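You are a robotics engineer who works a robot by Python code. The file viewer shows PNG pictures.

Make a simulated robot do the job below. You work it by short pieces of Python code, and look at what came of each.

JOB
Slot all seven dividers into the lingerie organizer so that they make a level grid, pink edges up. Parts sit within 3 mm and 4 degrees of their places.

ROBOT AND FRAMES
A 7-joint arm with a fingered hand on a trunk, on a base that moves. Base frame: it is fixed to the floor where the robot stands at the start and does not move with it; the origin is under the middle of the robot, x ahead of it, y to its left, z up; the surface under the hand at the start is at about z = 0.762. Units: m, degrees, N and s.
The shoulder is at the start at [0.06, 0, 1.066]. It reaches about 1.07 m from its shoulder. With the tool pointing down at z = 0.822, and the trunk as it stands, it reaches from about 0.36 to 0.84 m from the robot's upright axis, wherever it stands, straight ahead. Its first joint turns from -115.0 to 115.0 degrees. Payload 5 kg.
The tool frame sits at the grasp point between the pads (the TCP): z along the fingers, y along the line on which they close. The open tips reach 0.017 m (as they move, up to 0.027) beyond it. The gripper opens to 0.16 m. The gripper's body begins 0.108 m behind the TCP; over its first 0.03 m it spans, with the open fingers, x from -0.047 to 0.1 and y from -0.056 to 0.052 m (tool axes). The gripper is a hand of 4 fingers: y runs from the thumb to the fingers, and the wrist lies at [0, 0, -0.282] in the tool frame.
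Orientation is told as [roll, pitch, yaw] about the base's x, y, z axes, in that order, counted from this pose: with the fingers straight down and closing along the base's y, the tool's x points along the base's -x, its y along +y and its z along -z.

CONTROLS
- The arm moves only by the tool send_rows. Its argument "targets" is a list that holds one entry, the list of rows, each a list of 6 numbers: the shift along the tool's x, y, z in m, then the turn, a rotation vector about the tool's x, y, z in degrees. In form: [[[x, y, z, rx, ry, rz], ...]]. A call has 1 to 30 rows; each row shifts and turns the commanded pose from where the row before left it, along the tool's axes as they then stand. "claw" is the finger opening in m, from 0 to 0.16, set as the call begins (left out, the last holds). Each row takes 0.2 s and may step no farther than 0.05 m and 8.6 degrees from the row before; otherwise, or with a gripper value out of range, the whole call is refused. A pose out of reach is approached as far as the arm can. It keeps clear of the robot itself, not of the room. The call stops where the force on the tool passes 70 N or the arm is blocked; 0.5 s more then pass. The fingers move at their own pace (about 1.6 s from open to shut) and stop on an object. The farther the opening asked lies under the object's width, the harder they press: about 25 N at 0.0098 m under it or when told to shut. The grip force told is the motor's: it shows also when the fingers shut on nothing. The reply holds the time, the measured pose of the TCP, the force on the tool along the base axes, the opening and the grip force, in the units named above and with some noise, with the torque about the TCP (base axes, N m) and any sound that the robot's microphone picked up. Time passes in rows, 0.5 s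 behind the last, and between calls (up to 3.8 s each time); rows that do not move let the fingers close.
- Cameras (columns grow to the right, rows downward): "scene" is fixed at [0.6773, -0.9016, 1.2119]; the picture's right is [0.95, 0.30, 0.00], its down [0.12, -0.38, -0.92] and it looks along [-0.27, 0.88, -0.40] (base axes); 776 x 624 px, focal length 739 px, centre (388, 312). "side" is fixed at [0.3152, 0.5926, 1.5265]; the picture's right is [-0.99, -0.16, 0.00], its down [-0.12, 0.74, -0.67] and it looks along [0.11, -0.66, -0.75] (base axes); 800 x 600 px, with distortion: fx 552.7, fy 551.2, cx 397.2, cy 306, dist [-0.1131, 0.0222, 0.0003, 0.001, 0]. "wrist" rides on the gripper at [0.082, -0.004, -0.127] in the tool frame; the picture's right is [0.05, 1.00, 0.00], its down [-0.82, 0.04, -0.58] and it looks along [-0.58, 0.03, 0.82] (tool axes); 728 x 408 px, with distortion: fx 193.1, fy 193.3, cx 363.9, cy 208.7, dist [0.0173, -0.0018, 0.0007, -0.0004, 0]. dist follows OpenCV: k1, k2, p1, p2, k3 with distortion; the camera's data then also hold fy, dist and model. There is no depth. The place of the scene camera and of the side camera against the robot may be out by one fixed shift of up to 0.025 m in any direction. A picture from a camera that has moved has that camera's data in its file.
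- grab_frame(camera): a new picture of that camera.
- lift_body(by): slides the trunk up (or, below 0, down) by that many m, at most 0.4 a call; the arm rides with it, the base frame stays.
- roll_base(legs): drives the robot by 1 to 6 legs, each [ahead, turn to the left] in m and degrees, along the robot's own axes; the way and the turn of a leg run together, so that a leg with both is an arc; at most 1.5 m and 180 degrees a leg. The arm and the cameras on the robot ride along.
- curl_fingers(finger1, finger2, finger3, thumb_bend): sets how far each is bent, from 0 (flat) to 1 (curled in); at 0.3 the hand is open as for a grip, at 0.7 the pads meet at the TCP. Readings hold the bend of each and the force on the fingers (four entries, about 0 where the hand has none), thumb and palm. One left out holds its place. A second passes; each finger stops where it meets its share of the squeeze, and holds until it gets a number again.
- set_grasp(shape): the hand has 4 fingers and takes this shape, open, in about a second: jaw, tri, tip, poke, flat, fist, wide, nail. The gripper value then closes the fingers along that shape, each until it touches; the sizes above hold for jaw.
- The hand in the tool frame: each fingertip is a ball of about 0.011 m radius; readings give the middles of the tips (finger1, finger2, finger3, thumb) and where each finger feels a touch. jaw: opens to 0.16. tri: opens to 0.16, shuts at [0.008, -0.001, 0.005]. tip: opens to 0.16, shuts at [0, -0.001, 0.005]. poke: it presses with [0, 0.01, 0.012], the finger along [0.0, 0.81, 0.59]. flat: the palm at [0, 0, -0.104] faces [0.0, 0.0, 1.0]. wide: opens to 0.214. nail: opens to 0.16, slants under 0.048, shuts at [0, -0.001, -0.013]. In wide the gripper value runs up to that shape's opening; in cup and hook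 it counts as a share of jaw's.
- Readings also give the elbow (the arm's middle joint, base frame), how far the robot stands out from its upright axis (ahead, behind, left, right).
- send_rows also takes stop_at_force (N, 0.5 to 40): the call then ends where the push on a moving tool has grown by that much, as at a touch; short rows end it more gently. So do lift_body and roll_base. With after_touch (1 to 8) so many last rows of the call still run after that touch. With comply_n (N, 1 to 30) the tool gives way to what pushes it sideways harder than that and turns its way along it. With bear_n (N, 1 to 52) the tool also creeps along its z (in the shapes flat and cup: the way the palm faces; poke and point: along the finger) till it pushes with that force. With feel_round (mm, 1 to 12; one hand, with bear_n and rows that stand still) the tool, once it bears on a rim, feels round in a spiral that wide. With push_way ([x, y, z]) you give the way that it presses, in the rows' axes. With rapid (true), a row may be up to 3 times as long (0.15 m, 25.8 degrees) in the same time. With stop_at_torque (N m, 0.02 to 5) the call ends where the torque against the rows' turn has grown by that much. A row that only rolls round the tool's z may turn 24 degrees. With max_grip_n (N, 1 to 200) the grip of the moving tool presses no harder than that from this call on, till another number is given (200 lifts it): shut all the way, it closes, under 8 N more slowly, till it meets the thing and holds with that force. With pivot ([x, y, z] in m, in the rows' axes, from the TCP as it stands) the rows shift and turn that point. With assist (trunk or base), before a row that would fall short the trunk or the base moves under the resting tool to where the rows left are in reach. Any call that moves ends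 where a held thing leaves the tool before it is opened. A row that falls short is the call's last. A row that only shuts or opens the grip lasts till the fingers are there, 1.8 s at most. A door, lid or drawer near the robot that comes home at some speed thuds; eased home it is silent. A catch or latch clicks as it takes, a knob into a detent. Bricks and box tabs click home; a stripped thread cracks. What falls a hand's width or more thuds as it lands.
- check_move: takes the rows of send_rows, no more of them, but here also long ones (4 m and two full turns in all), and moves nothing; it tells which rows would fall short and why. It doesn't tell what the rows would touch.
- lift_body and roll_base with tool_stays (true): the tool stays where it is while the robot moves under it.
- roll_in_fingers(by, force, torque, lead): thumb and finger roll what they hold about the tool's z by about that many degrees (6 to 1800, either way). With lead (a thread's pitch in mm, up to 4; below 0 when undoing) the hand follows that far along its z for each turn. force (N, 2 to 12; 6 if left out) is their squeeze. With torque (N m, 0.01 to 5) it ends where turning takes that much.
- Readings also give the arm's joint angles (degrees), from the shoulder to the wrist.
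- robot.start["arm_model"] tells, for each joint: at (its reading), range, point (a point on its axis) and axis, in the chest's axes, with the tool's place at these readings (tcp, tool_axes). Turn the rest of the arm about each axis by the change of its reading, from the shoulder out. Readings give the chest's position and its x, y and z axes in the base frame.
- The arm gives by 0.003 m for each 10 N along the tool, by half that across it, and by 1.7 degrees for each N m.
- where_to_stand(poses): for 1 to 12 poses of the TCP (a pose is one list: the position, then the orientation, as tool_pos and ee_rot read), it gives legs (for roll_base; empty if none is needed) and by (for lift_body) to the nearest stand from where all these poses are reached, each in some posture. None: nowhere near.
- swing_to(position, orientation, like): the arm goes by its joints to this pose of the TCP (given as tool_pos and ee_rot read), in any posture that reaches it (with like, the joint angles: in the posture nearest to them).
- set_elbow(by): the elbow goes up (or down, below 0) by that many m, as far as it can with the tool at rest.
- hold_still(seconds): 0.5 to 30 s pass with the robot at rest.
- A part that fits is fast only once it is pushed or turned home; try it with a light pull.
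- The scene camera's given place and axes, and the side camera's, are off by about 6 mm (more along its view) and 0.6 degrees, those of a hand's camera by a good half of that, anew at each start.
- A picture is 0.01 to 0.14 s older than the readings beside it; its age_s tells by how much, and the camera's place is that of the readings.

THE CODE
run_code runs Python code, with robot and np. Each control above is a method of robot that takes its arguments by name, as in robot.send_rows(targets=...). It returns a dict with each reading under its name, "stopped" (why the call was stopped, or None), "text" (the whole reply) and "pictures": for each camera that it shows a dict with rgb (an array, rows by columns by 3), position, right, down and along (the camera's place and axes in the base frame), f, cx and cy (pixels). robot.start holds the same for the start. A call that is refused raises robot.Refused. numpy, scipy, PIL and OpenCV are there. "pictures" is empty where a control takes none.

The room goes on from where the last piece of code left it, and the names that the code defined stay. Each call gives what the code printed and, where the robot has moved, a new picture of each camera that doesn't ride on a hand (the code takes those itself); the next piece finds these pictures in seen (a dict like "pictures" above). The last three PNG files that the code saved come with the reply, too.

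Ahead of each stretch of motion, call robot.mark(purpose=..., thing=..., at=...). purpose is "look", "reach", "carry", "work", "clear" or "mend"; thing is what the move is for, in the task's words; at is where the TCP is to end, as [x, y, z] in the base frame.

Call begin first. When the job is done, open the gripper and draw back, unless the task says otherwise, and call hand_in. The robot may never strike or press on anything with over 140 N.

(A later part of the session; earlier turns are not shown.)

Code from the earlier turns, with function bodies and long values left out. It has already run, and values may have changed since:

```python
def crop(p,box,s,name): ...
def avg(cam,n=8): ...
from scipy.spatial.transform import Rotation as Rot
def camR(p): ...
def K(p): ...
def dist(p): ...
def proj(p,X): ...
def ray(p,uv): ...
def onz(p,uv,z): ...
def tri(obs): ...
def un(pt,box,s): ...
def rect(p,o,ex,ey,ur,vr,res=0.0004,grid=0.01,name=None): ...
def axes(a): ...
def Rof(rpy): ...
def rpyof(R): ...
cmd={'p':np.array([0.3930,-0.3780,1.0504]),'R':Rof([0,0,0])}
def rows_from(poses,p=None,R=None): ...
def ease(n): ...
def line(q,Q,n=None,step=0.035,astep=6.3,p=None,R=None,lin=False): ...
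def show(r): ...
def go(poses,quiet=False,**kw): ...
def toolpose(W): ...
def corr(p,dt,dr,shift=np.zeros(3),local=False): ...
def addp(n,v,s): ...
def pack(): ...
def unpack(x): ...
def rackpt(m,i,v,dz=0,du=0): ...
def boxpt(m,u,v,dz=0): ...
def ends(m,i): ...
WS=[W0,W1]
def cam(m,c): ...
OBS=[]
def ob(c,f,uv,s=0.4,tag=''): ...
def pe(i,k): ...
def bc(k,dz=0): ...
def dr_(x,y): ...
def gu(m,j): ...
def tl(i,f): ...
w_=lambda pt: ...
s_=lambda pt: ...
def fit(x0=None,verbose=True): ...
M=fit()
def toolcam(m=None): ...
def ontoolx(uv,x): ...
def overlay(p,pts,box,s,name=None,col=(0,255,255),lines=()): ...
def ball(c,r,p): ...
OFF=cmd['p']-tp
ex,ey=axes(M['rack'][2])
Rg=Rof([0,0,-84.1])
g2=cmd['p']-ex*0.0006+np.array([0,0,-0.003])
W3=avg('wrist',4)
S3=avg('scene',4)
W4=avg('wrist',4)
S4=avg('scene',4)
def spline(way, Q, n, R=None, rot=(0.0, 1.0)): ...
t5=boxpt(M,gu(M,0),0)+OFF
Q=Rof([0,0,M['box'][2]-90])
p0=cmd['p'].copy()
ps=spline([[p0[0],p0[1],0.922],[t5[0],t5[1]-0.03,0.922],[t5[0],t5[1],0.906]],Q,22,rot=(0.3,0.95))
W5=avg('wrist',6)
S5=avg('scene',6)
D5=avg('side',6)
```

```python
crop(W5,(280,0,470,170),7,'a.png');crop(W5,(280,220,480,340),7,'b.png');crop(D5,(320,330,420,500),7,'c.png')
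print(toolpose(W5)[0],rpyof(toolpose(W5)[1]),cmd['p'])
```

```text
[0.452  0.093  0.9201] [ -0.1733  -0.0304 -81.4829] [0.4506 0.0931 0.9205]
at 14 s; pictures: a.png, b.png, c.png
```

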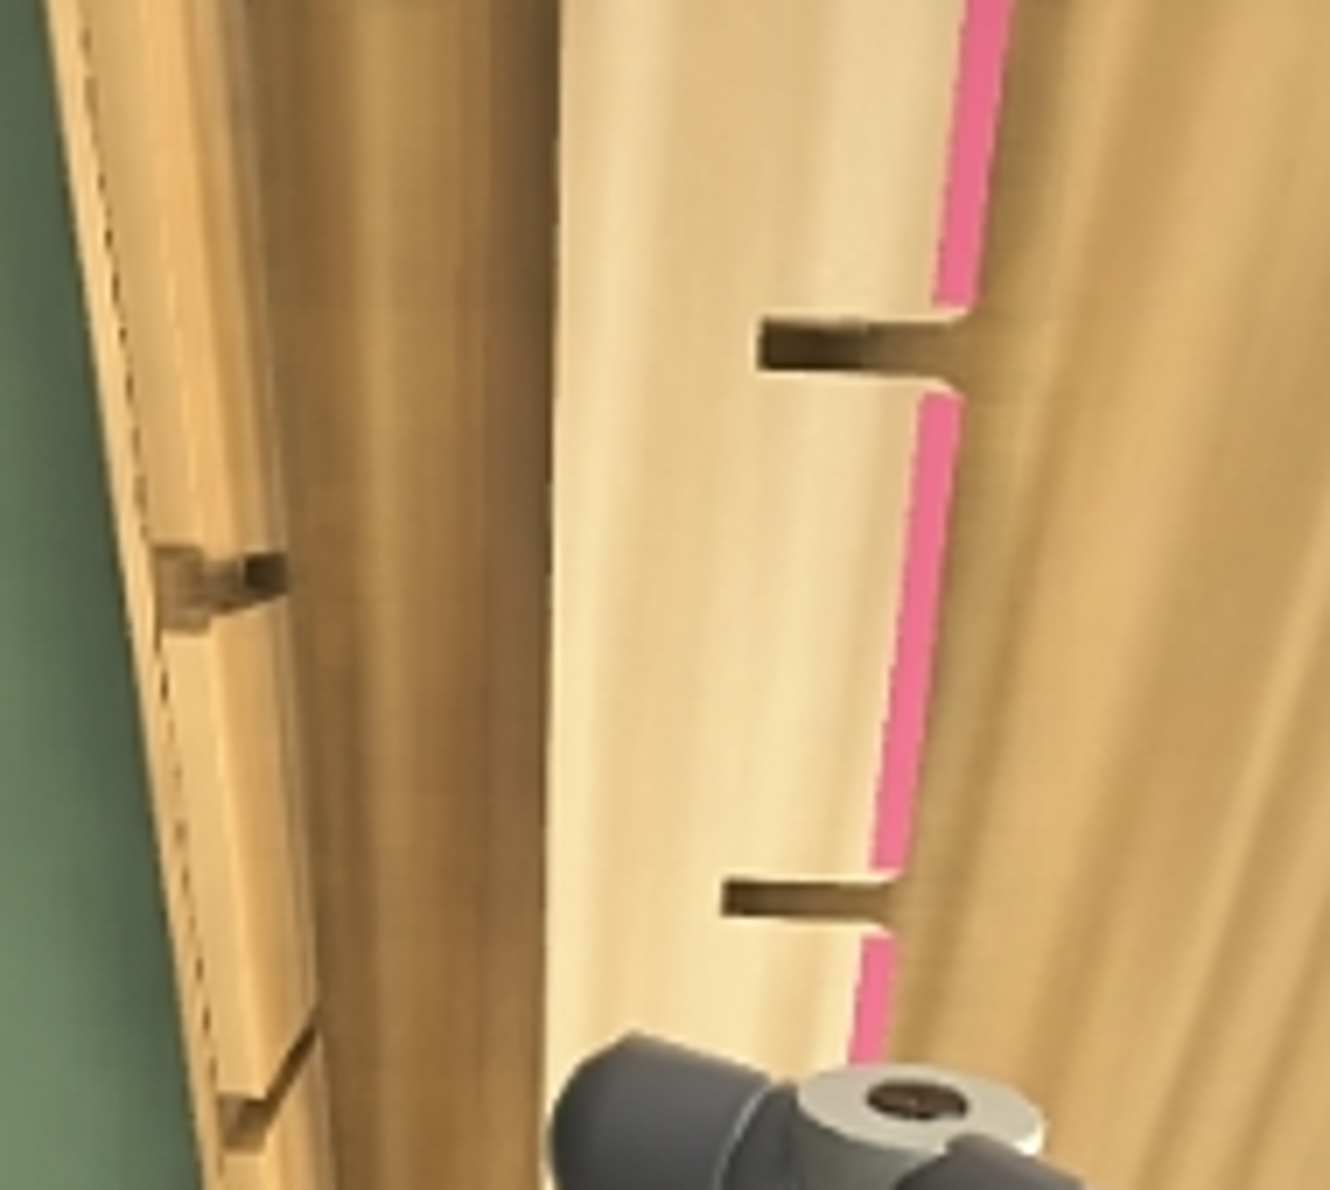

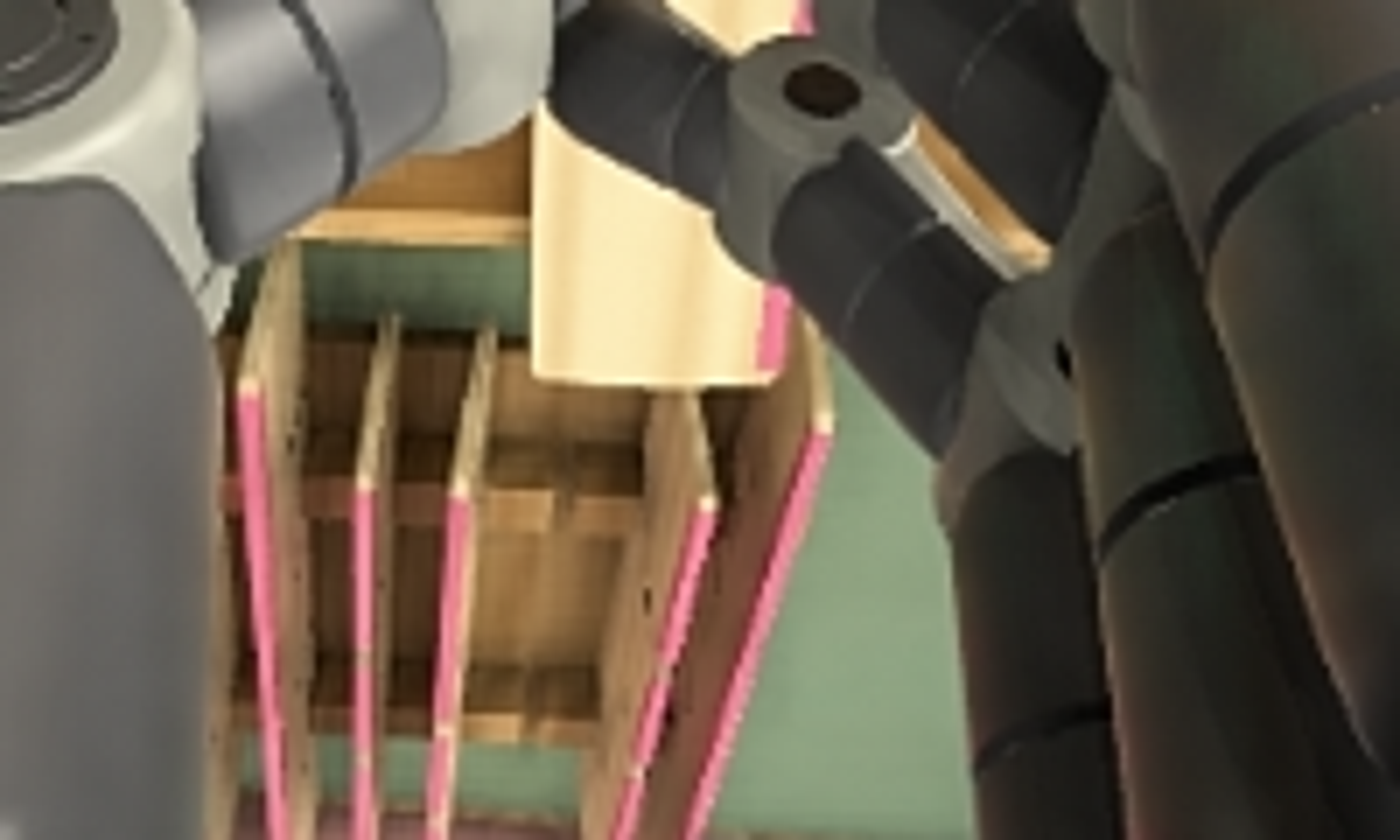

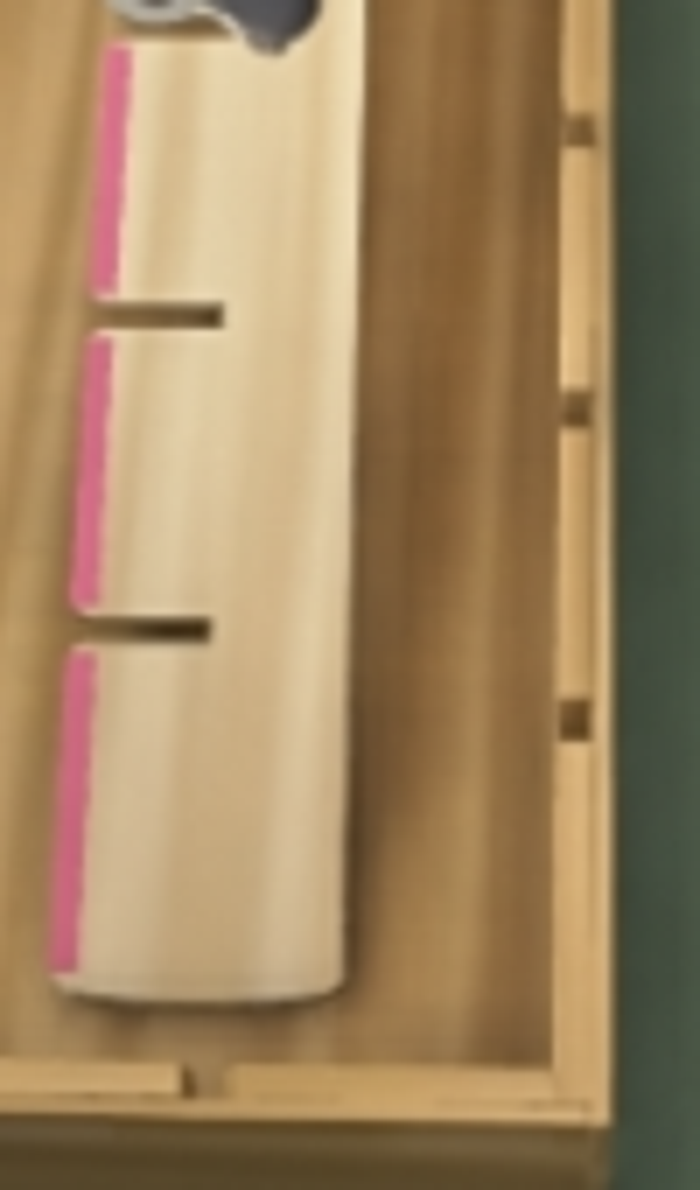

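```python
WS.append(W5);addp('Wp2',[0,0,0],0.0006)
addp('pl',[0.485,0.10,0.805,-10,0,8.8],[.05,.05,.05,10,10,10]);addp('H',[0.06,0.031],0.003);addp('gd',0.0035,0.001);addp('gm',0.0045,0.001)
def plR(m): return Rot.from_euler('xyz',m['pl'][3:],degrees=True).as_matrix()
def plpt(m,a,w,n=0): return m['pl'][:3]+plR(m)@np.array([-w,a,n])
def pp(k): return lambda m:plpt(m,ends(m,5)[k],0)
def pn(j): return lambda m:plpt(m,(j-1.5)*m['nl'][0],m['H'][1])
def pb(s): return lambda m:plpt(m,s*(m['Ll'][0]-0.0005),m['H'][0])
A=lambda pt:un(pt,(280,0),7);B=lambda pt:un(pt,(280,220),7);Cc=lambda pt:un(pt,(320,330),7);E=lambda pt:un(pt,(380,190),7)
for f,pt in [(pn(3),(760,344)),(pp(8),(972,306)),(pp(7),(961,395)),(pn(2),(723,896)),(pp(6),(904,871)),(pp(5),(894,935))]: ob(2,f,A(pt),0.4,'pw')
ob(2,pb(-1),B((533,374)),0.8,'pwb');ob(2,pp(0),B((780,370)),0.5,'pw0')
for i,pt in ((2,(249,394)),(7,(821,432))): ob(2,pe(i,-1),B(pt),0.5,f'w2 r{i}')
for j,s,t,pt in [(2,1,1,(202,546)),(2,-1,1,(209,633)),(2,1,-1,(153,543)),(2,-1,-1,(163,632)),(1,1,1,(262,1098)),(1,-1,1,(266,1147)),(1,1,-1,(217,1096)),(1,-1,-1,(225,1146))]:
    ob(2,lambda m,j=j,s=s,t=t:boxpt(m,-m['gl'][1]+t*m['gd'][0],(j-1.5)*m['nl'][0]+s*m['gm'][0]),A(pt),0.5,f'w2 g{j}{s}{t}')
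for f,pt in [(pn(2),(224,316)),(pn(3),(212,630)),(pp(5),(90,294)),(pp(6),(89,337)),(pp(7),(72,607)),(pp(8),(70,652)),(pp(9),(50,971)),(pp(4),(107,44))]: ob('D',f,Cc(pt),0.5,'pd')
ob('D',pb(1),Cc((344,980)),0.9,'pdb')
for f,pt in [(pp(9),(720,539)),(pp(0),(684,889)),(pb(-1),(331,876)),(pb(1),(470,526))]: ob('S',f,E(pt),0.6,'ps')
M=fit()
for a in (-0.188,-0.03,0,0.03,0.188): print(a,plpt(M,a,0),plpt(M,a,0.06))
print(toolpose(W5)[0]+M['Wp2'])
```

```text
cost 58.949574167817595 409
shift [ 0.0025  0.0053 -0.0074] +- [0.003  0.0035 0.0034]
St [-0.0006  0.0014 -0.0002] +- [0.0031 0.0033 0.0038]
Sr [0.0738 0.5031 0.0164] +- [0.065  0.0943 0.0782]
Dt [-0.0007  0.0003 -0.0027] +- [0.0031 0.0033 0.0038]
Dr [ 0.1374 -0.3009  0.2776] +- [0.0893 0.1142 0.1143]
Wt [-0.0026 -0.0003  0.0018] +- [0.0006 0.0005 0.0007]
Wr [0.11   0.2747 0.0221] +- [0.0951 0.0994 0.1062]
rack [ 0.4816 -0.3185  5.7436  0.8308] +- [0.0006 0.0006 0.0971 0.0007]
du [-0.      0.     -0.      0.     -0.0001 -0.      0.0001] +- [0.0003 0.0003 0.0002 0.0002 0.0002 0.0002 0.0003]
dv [-0.      0.     -0.     -0.     -0.0001 -0.0001  0.0002] +- [0.0003 0.0003 0.0003 0.0003 0.0002 0.0003 0.0003]
pitch [0.03] +- [0.0001]
Ls [0.1455] +- [0.0003]
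Ll [0.1854] +- [0.0004]
nl [0.074] +- [0.0002]
ns [0.012 0.056] +- [0.0002 0.0002]
nh [0.0048] +- [0.0001]
box [0.5325 0.1376 8.7017 0.8301] +- [0.0008 0.0008 0.1087 0.0008]
bw [0.1557 0.1955] +- [0.0004 0.0006]
gl [0.1891 0.1484] +- [0.0006 0.0004]
bh [0.0658] +- [0.0008]
fj [ 0.033  -0.0119  0.0506 -0.0498  0.011   0.0121] +- [0.0005 0.001  0.0006 0.0009 0.0006 0.0006]
tj [-0.0289 -0.0178 -0.0557 -0.05    0.0114  0.0131] +- [0.0005 0.001  0.0007 0.0011 0.0009 0.0011]
Wp0 [0.0004 0.0007 0.0001] +- [0.0005 0.0006 0.0005]
Wp1 [ 0.     -0.001  -0.0004] +- [0.0005 0.0006 0.0004]
Wp2 [-0.0005  0.0002  0.0001] +- [0.0006 0.0006 0.0005]
pl [  0.4999   0.0919   0.8092 -10.3521  -0.2809   9.6398] +- [0.0007 0.0007 0.0009 0.1314 0.7154 0.181 ]
H [0.0603 0.0301] +- [0.0006 0.0003]
gd [0.0033] +- [0.0002]
gm [0.0047] +- [0.0002]
w1 1 4 [-0.9  0.4]
w1 5 0 [0.1 0.8]
ttipS [-2.2 -0.5]
pwb [-0.5 -1.8]
-0.188 [ 0.5307 -0.0904  0.843 ] [ 0.4716 -0.1005  0.8427]
-0.03 [0.5048 0.0628 0.8146] [0.4457 0.0528 0.8143]
0 [0.4999 0.0919 0.8092] [0.4407 0.0819 0.8089]
0.03 [0.495  0.121  0.8038] [0.4358 0.111  0.8035]
0.188 [0.4691 0.2743 0.7754] [0.4099 0.2642 0.7751]
[0.4516 0.0931 0.9202]
at 14 s; pictures: none, as the robot has not moved
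```

```python
OFF=np.array([-0.0008,0.0,0.0008])
Rp=plR(M);pe_,pa_,pn_=Rp.T;P0_=M['pl'][:3].copy()
th=np.radians(48)
Rt=np.c_[pa_,np.cos(th)*pe_-np.sin(th)*pn_,-np.sin(th)*pe_-np.cos(th)*pn_]
ft=np.array([0,0.028,0.011])
def tcp_for(e,n,ft=ft): return P0_+pe_*e+pn_*n-Rt@ft+OFF
pre=tcp_for(0.020,-0.0175);ins=tcp_for(-0.017,-0.0175)
print(pre,ins,rpyof(Rt))
ps=spline([pre+pn_*0.04+pe_*0.004,pre],Rt,14,rot=(0,0.8))
print(robot.check_move(targets=[rows_from(ps+line(ins,Rt,p=pre,R=Rt))])['text'])
robot.mark(purpose='mend',thing='long divider with the top notches, lying in the organizer',at=[float(v) for v in ins])
r=go(ps,claw=0.035,max_grip_n=200)
W6=avg('wrist',4);S6=avg('scene',4);D6=avg('side',4)
crop(W6,(240,40,520,330),3.8,'a.png');crop(S6,(400,190,640,360),6,'b.png');crop(D6,(220,250,420,450),5,'c.png')
```

```text
[0.508  0.0954 0.8205] [0.4716 0.0892 0.8204] [-47.7145 -10.352  -80.4115]
every row is in reach
fingertips at the last pose, as now bent (base frame): [[0.466, 0.117, 0.812], [0.476, 0.087, 0.808], [0.476, 0.059, 0.823], [0.467, 0.088, 0.824]]
stopped None; time_s 17.8; tool_pos [0.5093, 0.0953, 0.8205]; ee_rot [-47.5, -10.6, -80.4]; wrist_force [0.2, 0.4, -0.4]; moment [-0.02, 0.01, 0.02]; gripper_width 0.0348; finger_force 0.0; finger forces [0.0, 0.0, 0.0, 0.0, 0.1, 0.1]; fingertips [[0.0306, 0.0282, 0.0061], [0.0007, 0.0279, 0.0071], [-0.0301, 0.0286, 0.0059], [0.0002, -0.0295, 0.0035]]; joint angles [-9.6, 58.0, 7.5, 74.0, -49.2, 119.8, -26.5]; 
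  TEXT: ["joints allow a turn about the tool's z of: [280.0, -150.0]"]
at 18 s; pictures: scene, side, a.png, b.png, c.png
```

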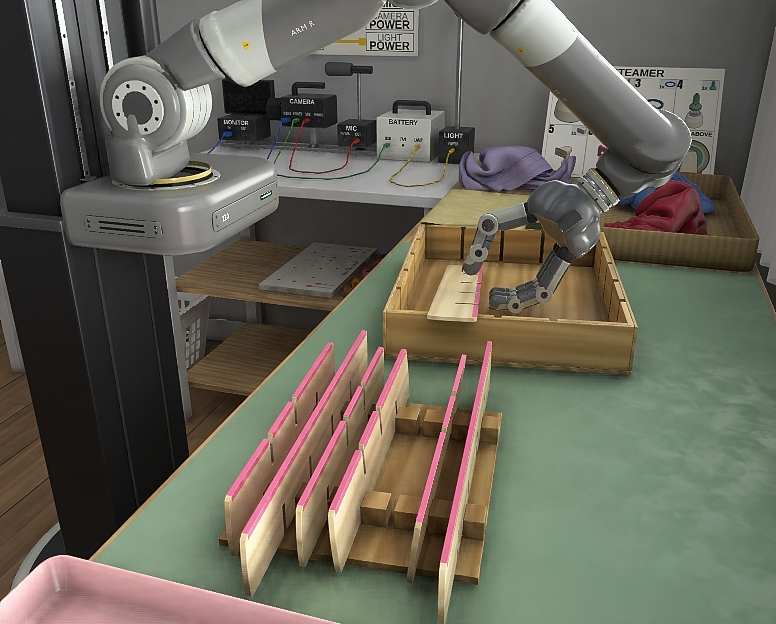

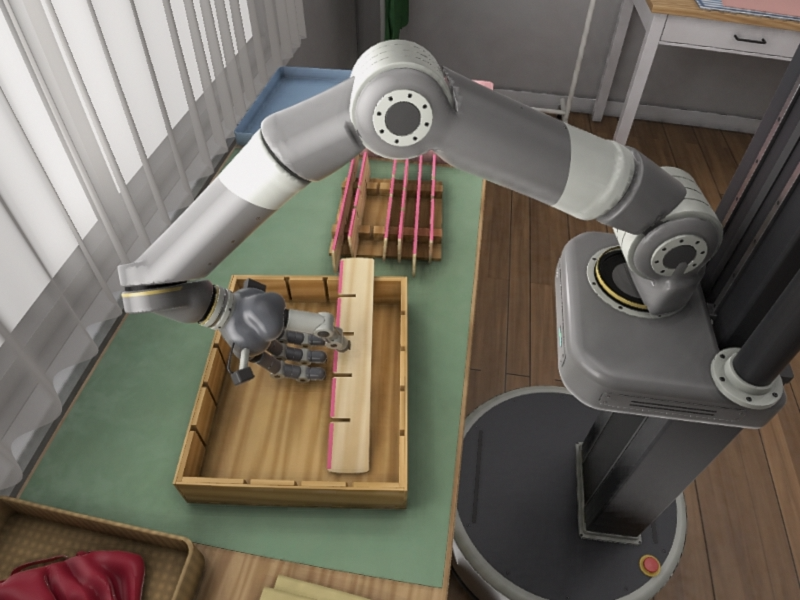

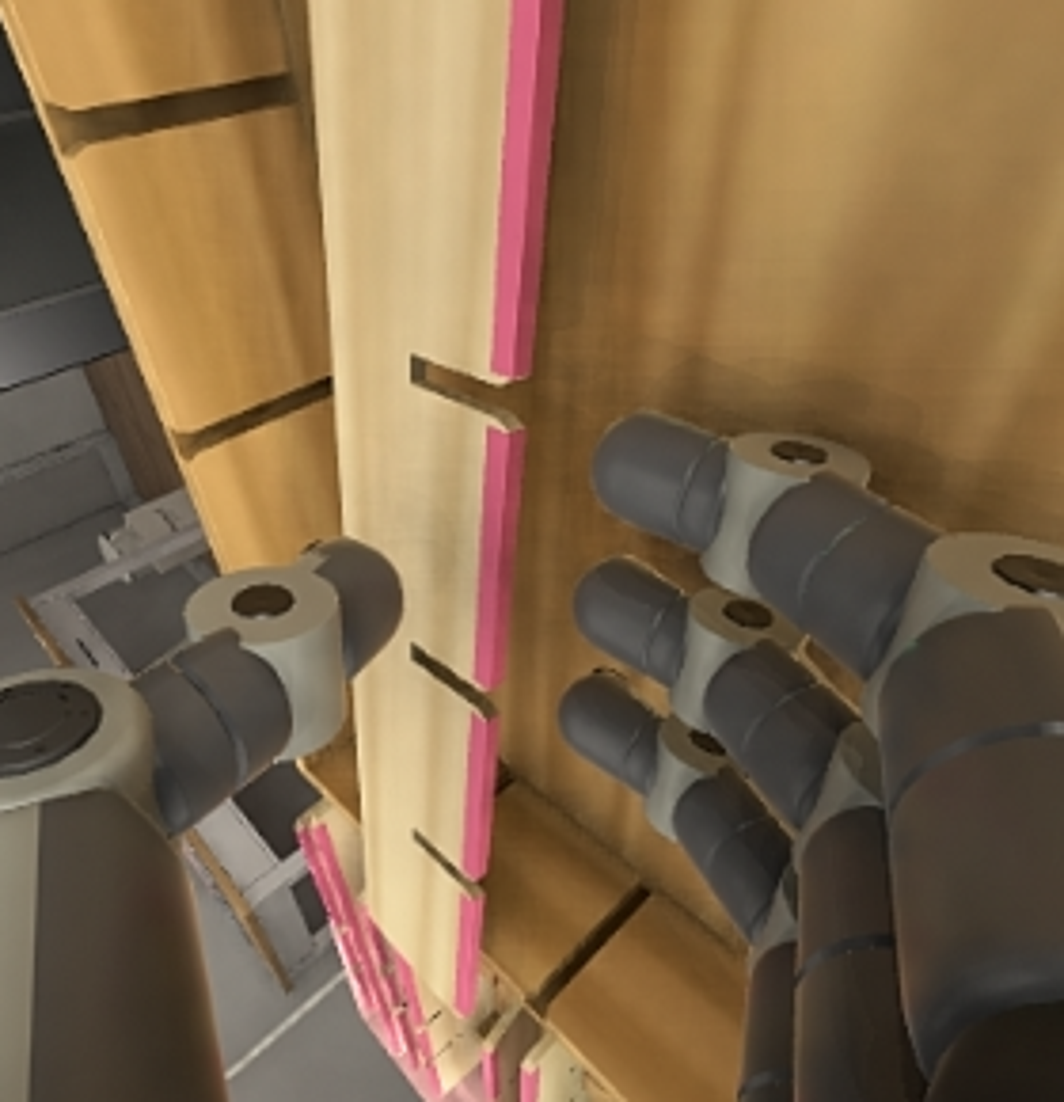

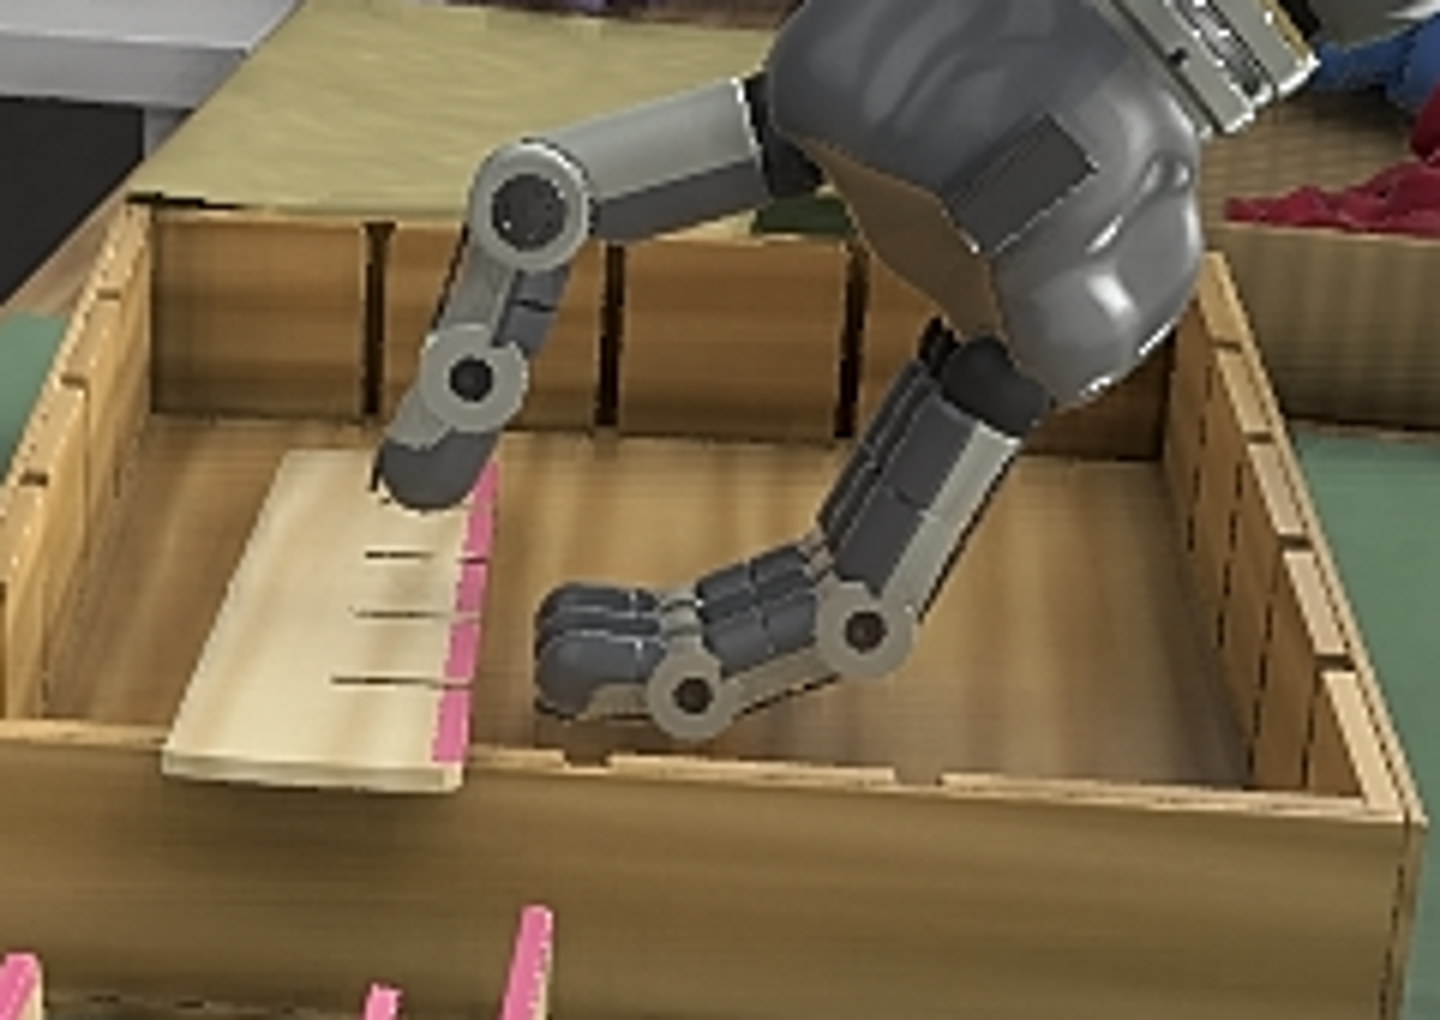

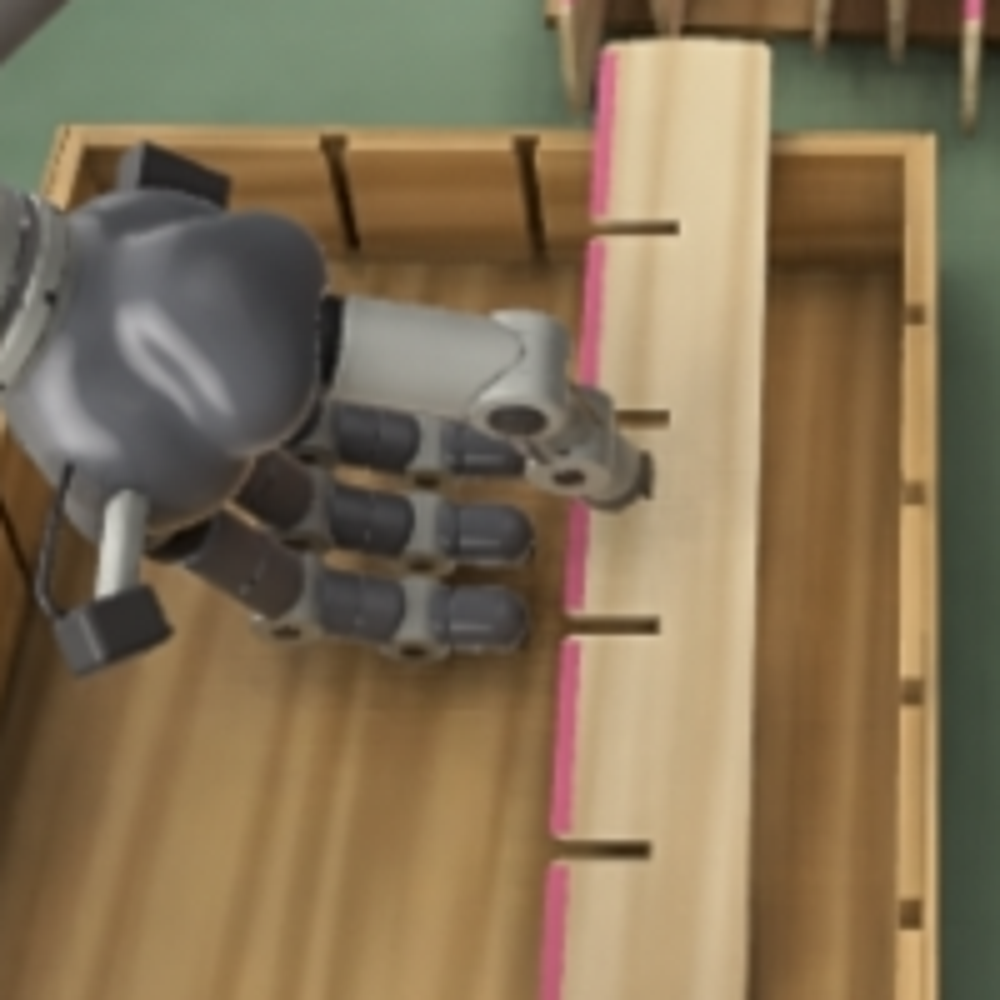

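```python
WS.append(W6);addp('Wp3',[0,0,0],0.0006)
F=lambda pt:un(pt,(240,40),3.8)
for f,pt in [(pn(2),(412,367)),(pn(1),(412,649)),(pn(0),(414,833))]: ob(3,f,F(pt),0.5,'pw3')
ob(3,lambda m:plpt(m,ends(m,5)[6],0.0,-0.0048),F((532,378)),0.6,'pw3a');ob(3,lambda m:plpt(m,ends(m,5)[5],0.0,-0.0048),F((525,431)),0.6,'pw3b')
ob(3,lambda m:plpt(m,ends(m,5)[4],0.0,-0.0048),F((501,690)),0.6,'pw3c');ob(3,lambda m:plpt(m,ends(m,5)[0],0.0,-0.0048),F((473,1019)),0.7,'pw3d')
G=lambda pt:un(pt,(220,250),5)
for f,pt in [(pn(0),(679,228)),(pn(1),(669,416)),(pp(0),(601,52)),(pp(1),(591,218))]: ob('D',f,G(pt),0.5,'pd2')
M=fit(verbose=False)
for n in ('Wt','Wr','box','pl','Wp3','rack'): print(n,M[n])
c=cam(M,3)
print([ (o[4],(proj(cam(M,o[0]),o[1](M))[0]-o[2]).round(1)) for o in OBS[-11:]])
tp,tR=toolpose(W6);tp=tp+M['Wp3'];print(tp,cmd['p'],rpyof(tR))
Rp=plR(M)
for t in r['fingertips']:
    X=tp+tR@np.array(t);print(X,Rp.T@(X-M['pl'][:3]))
ln=[(boxpt(M,-0.1451,(j-1.5)*0.074+s*0.0027,-0.005),boxpt(M,-0.1451,(j-1.5)*0.074+s*0.0027,-0.06)) for j in range(4) for s in(-1,1)]+[(boxpt(M,gu(M,j)+s*0.0027,-0.1858,-0.005),boxpt(M,gu(M,j)+s*0.0027,-0.1858,-0.06)) for j in range(3) for s in(-1,1)]
ln+=[(plpt(M,-.185,0),plpt(M,.185,0)),(plpt(M,-.185,0.06),plpt(M,.185,0.06))]
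overlay(c,[],(240,40,450,330),4.5,'a.png',lines=ln)
```

```text
Wt [-0.0025 -0.0006  0.0024]
Wr [ 0.084   0.2992 -0.058 ]
box [0.5335 0.1377 8.6252 0.8294]
pl [  0.5008   0.0921   0.8086 -10.3997  -0.8491   9.6752]
Wp3 [-0.0013 -0.0001 -0.0001]
rack [ 0.4819 -0.3185  5.663   0.83  ]
[('pw3', array([-0. ,  0.7])), ('pw3', array([-0. ,  0.5])), ('pw3', array([-0.6, -0.1])), ('pw3a', array([-0.4,  0.1])), ('pw3b', array([ 0.2, -0.5])), ('pw3c', array([ 0.3, -1.2])), ('pw3d', array([-0.2, -1.7])), ('pd2', array([-0.3,  0.2])), ('pd2', array([0. , 0.7])), ('pd2', array([-0.2, -0. ])), ('pd2', array([-0.3, -0.4]))]
[0.5093 0.0952 0.8193] [0.508  0.0954 0.8205] [-47.5318 -10.4666 -80.2756]
[0.5193 0.1228 0.7892] [ 0.023   0.0303 -0.0145]
[0.5233 0.0936 0.7942] [ 0.0222  0.0004 -0.0149]
[0.5298 0.064  0.8001] [ 0.0237 -0.0304 -0.0146]
[0.4864 0.095  0.8383] [-0.0132 -0.0002  0.0304]
at 18 s; pictures: a.png
```

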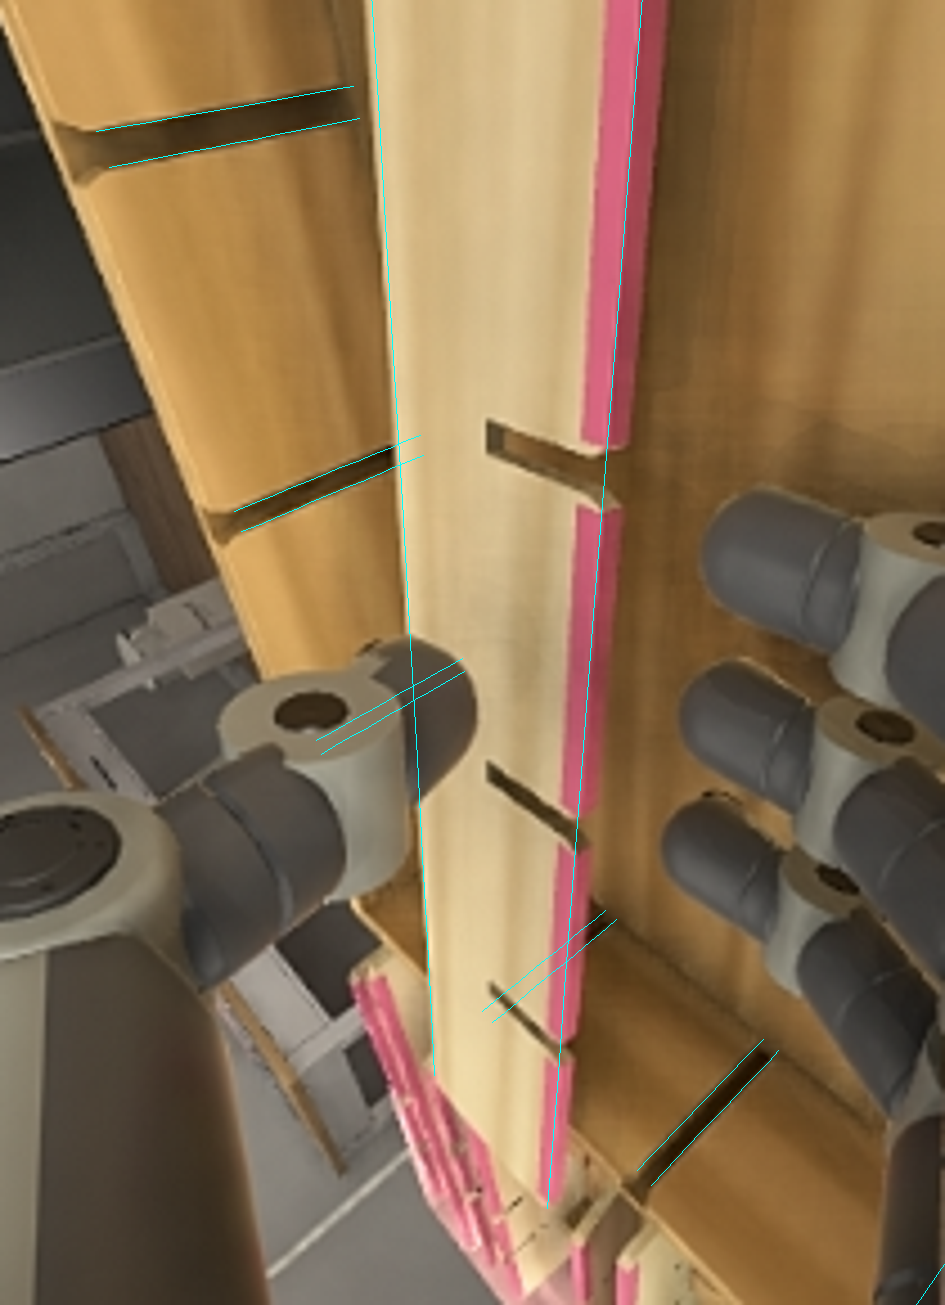

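```python
pe_,pa_,pn_=Rp.T
p0=cmd['p'].copy()
a=p0-pe_*0.010-pn_*0.0028; b=p0-pe_*0.041-pn_*0.0028; c_=b+pn_*0.016+pe_*0.002
ps=line(a,Rt,n=2,lin=True)+line(b,Rt,n=5,p=a,lin=True)+line(c_,Rt,n=3,p=b,lin=True)
r=go(ps,stop_at_force=5)
W7=avg('wrist',2);S7=avg('scene',2)
crop(W7,(240,40,520,330),3.8,'a.png');crop(S7,(400,190,640,360),6,'b.png')
```

```text
stopped None; time_s 20.5; tool_pos [0.4701, 0.0897, 0.8315]; ee_rot [-47.4, -10.5, -80.4]; wrist_force [0.1, 0.0, -1.1]; moment [-0.04, 0.02, 0.03]; gripper_width 0.0349; finger_force 0.1; finger forces [0.0, 0.1, 0.2, 0.0, 0.0, 0.0]; fingertips [[0.0306, 0.0282, 0.0061], [0.0007, 0.0279, 0.0071], [-0.0301, 0.0286, 0.0059], [0.0002, -0.0295, 0.0035]]; joint angles [-9.0, 51.9, 8.4, 84.5, -45.3, 113.3, -21.8]; 
  TEXT: ["joints allow a turn about the tool's z of: [280.0, -160.0]"]
at 21 s; pictures: scene, side, a.png, b.png
```

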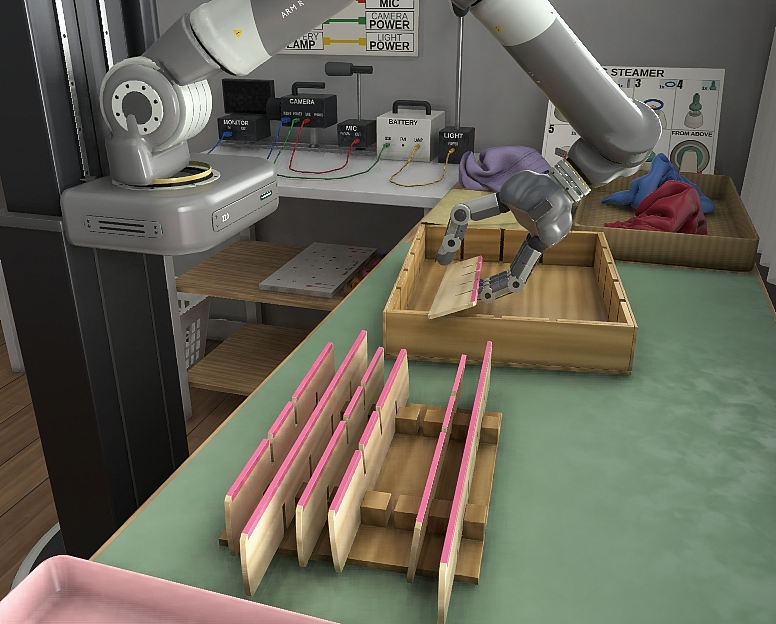

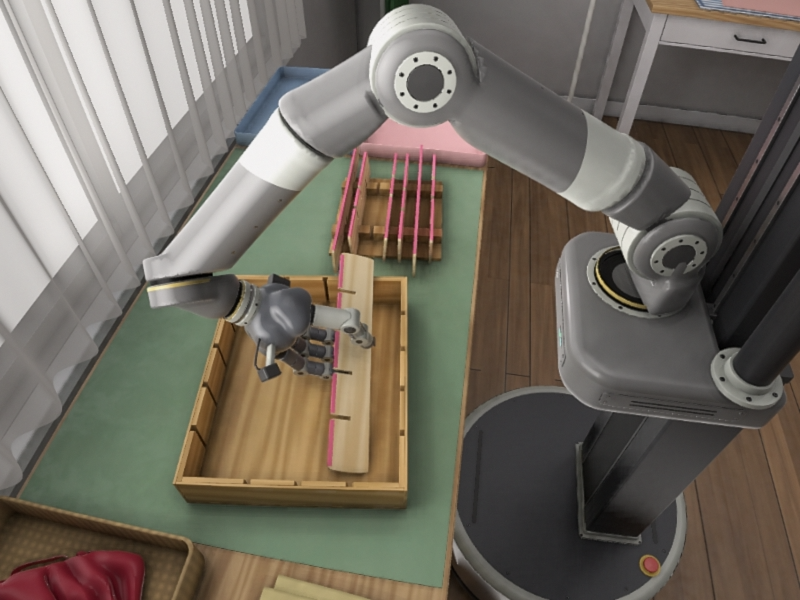

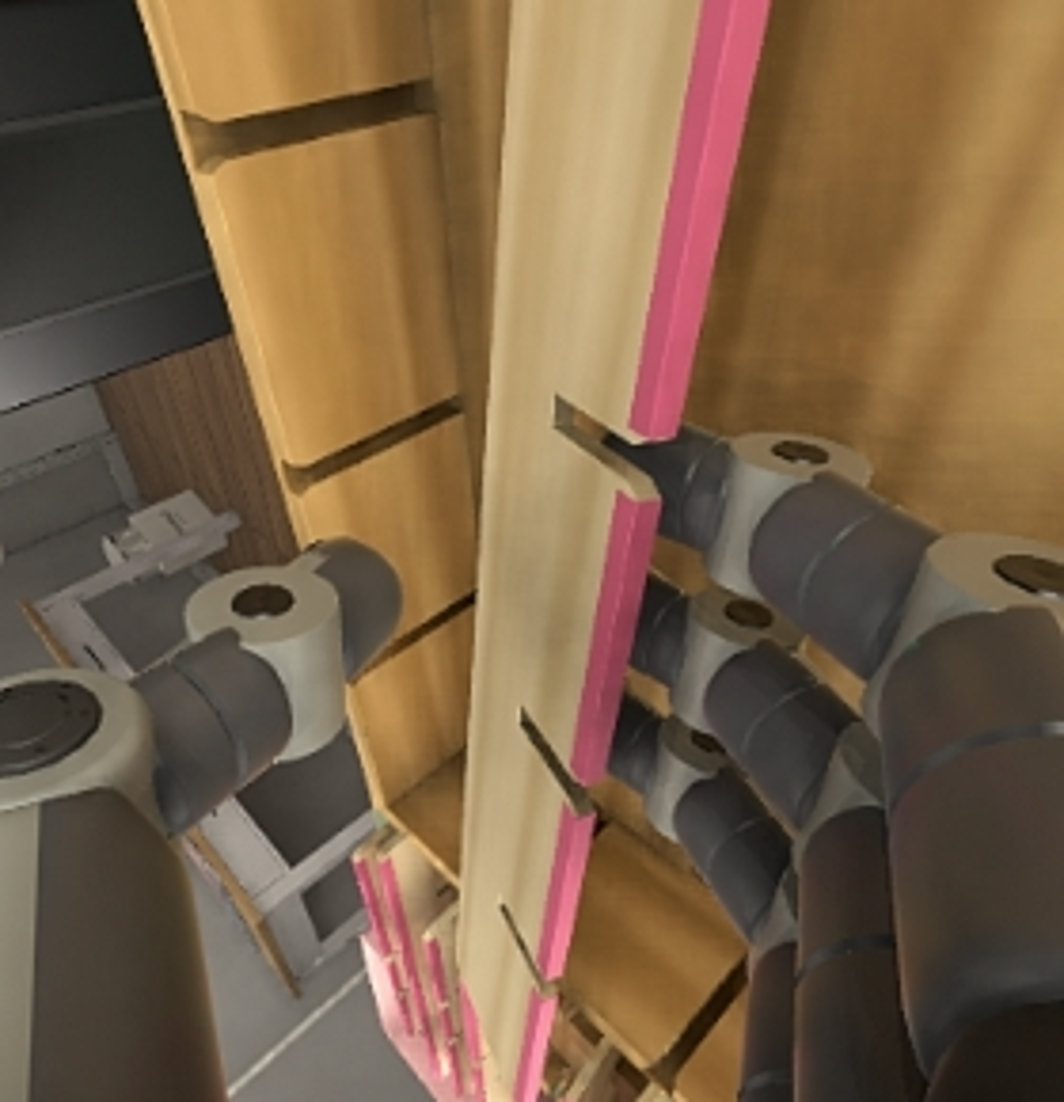

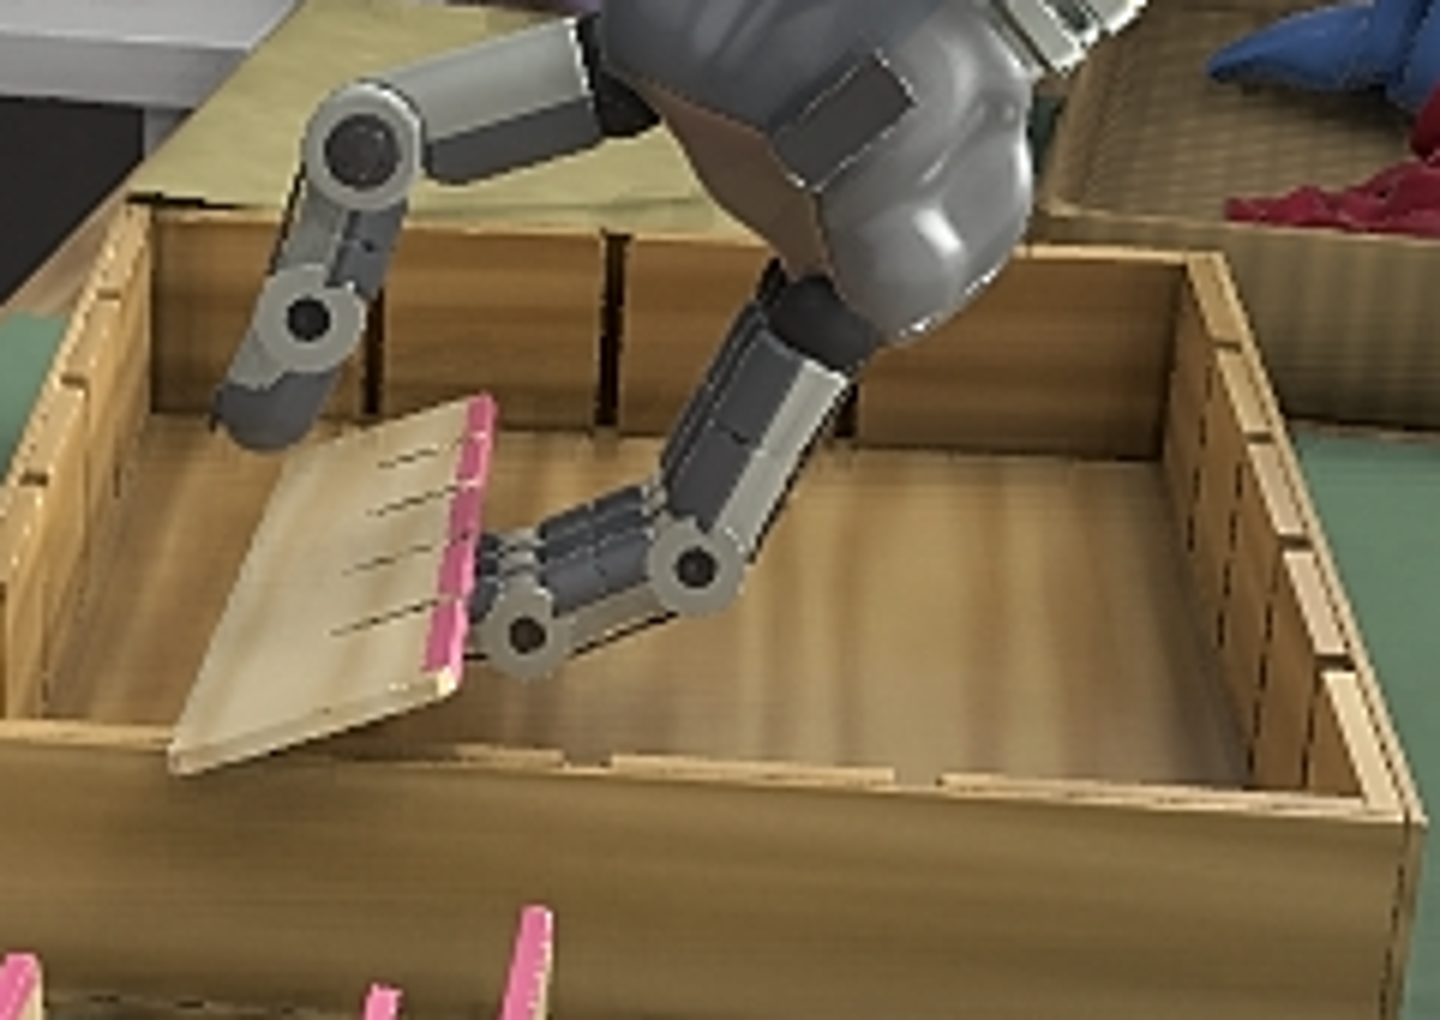

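```python
r=go([(cmd['p'],Rt)]*2,claw=0.0,max_grip_n=20)
W8=avg('wrist',4);S8=avg('scene',2)
crop(W8,(280,0,480,340),3.8,'a.png');crop(S8,(400,190,640,360),6,'b.png')
```

```text
stopped None; time_s 22.6; tool_pos [0.4707, 0.09, 0.8337]; ee_rot [-47.4, -10.6, -80.4]; wrist_force [-0.3, -0.3, 0.0]; moment [0.0, 0.0, -0.02]; gripper_width 0.0027; finger_force 20.0; finger forces [6.5, 3.6, 5.7, 0.1, 15.7, 0.1]; fingertips [[0.03, 0.0114, 0.006], [0.0004, 0.0128, 0.0045], [-0.0296, 0.0132, 0.0059], [-0.0004, -0.0098, 0.0023]]; joint angles [-9.0, 51.9, 8.4, 84.4, -45.4, 113.5, -21.8]; 
  TEXT: ['mean force: [0.08, 0.11, -0.39]', 'touch: [[0.03, 0.0044, 0.005], [0.0003, 0.0053, 0.0044], [-0.0292, 0.0056, 0.0053], [-0.0002, -0.0009, 0.005]]', "joints allow a turn about the tool's z of: [280.0, -160.0]"]
at 23 s; pictures: scene, side, a.png, b.png
```

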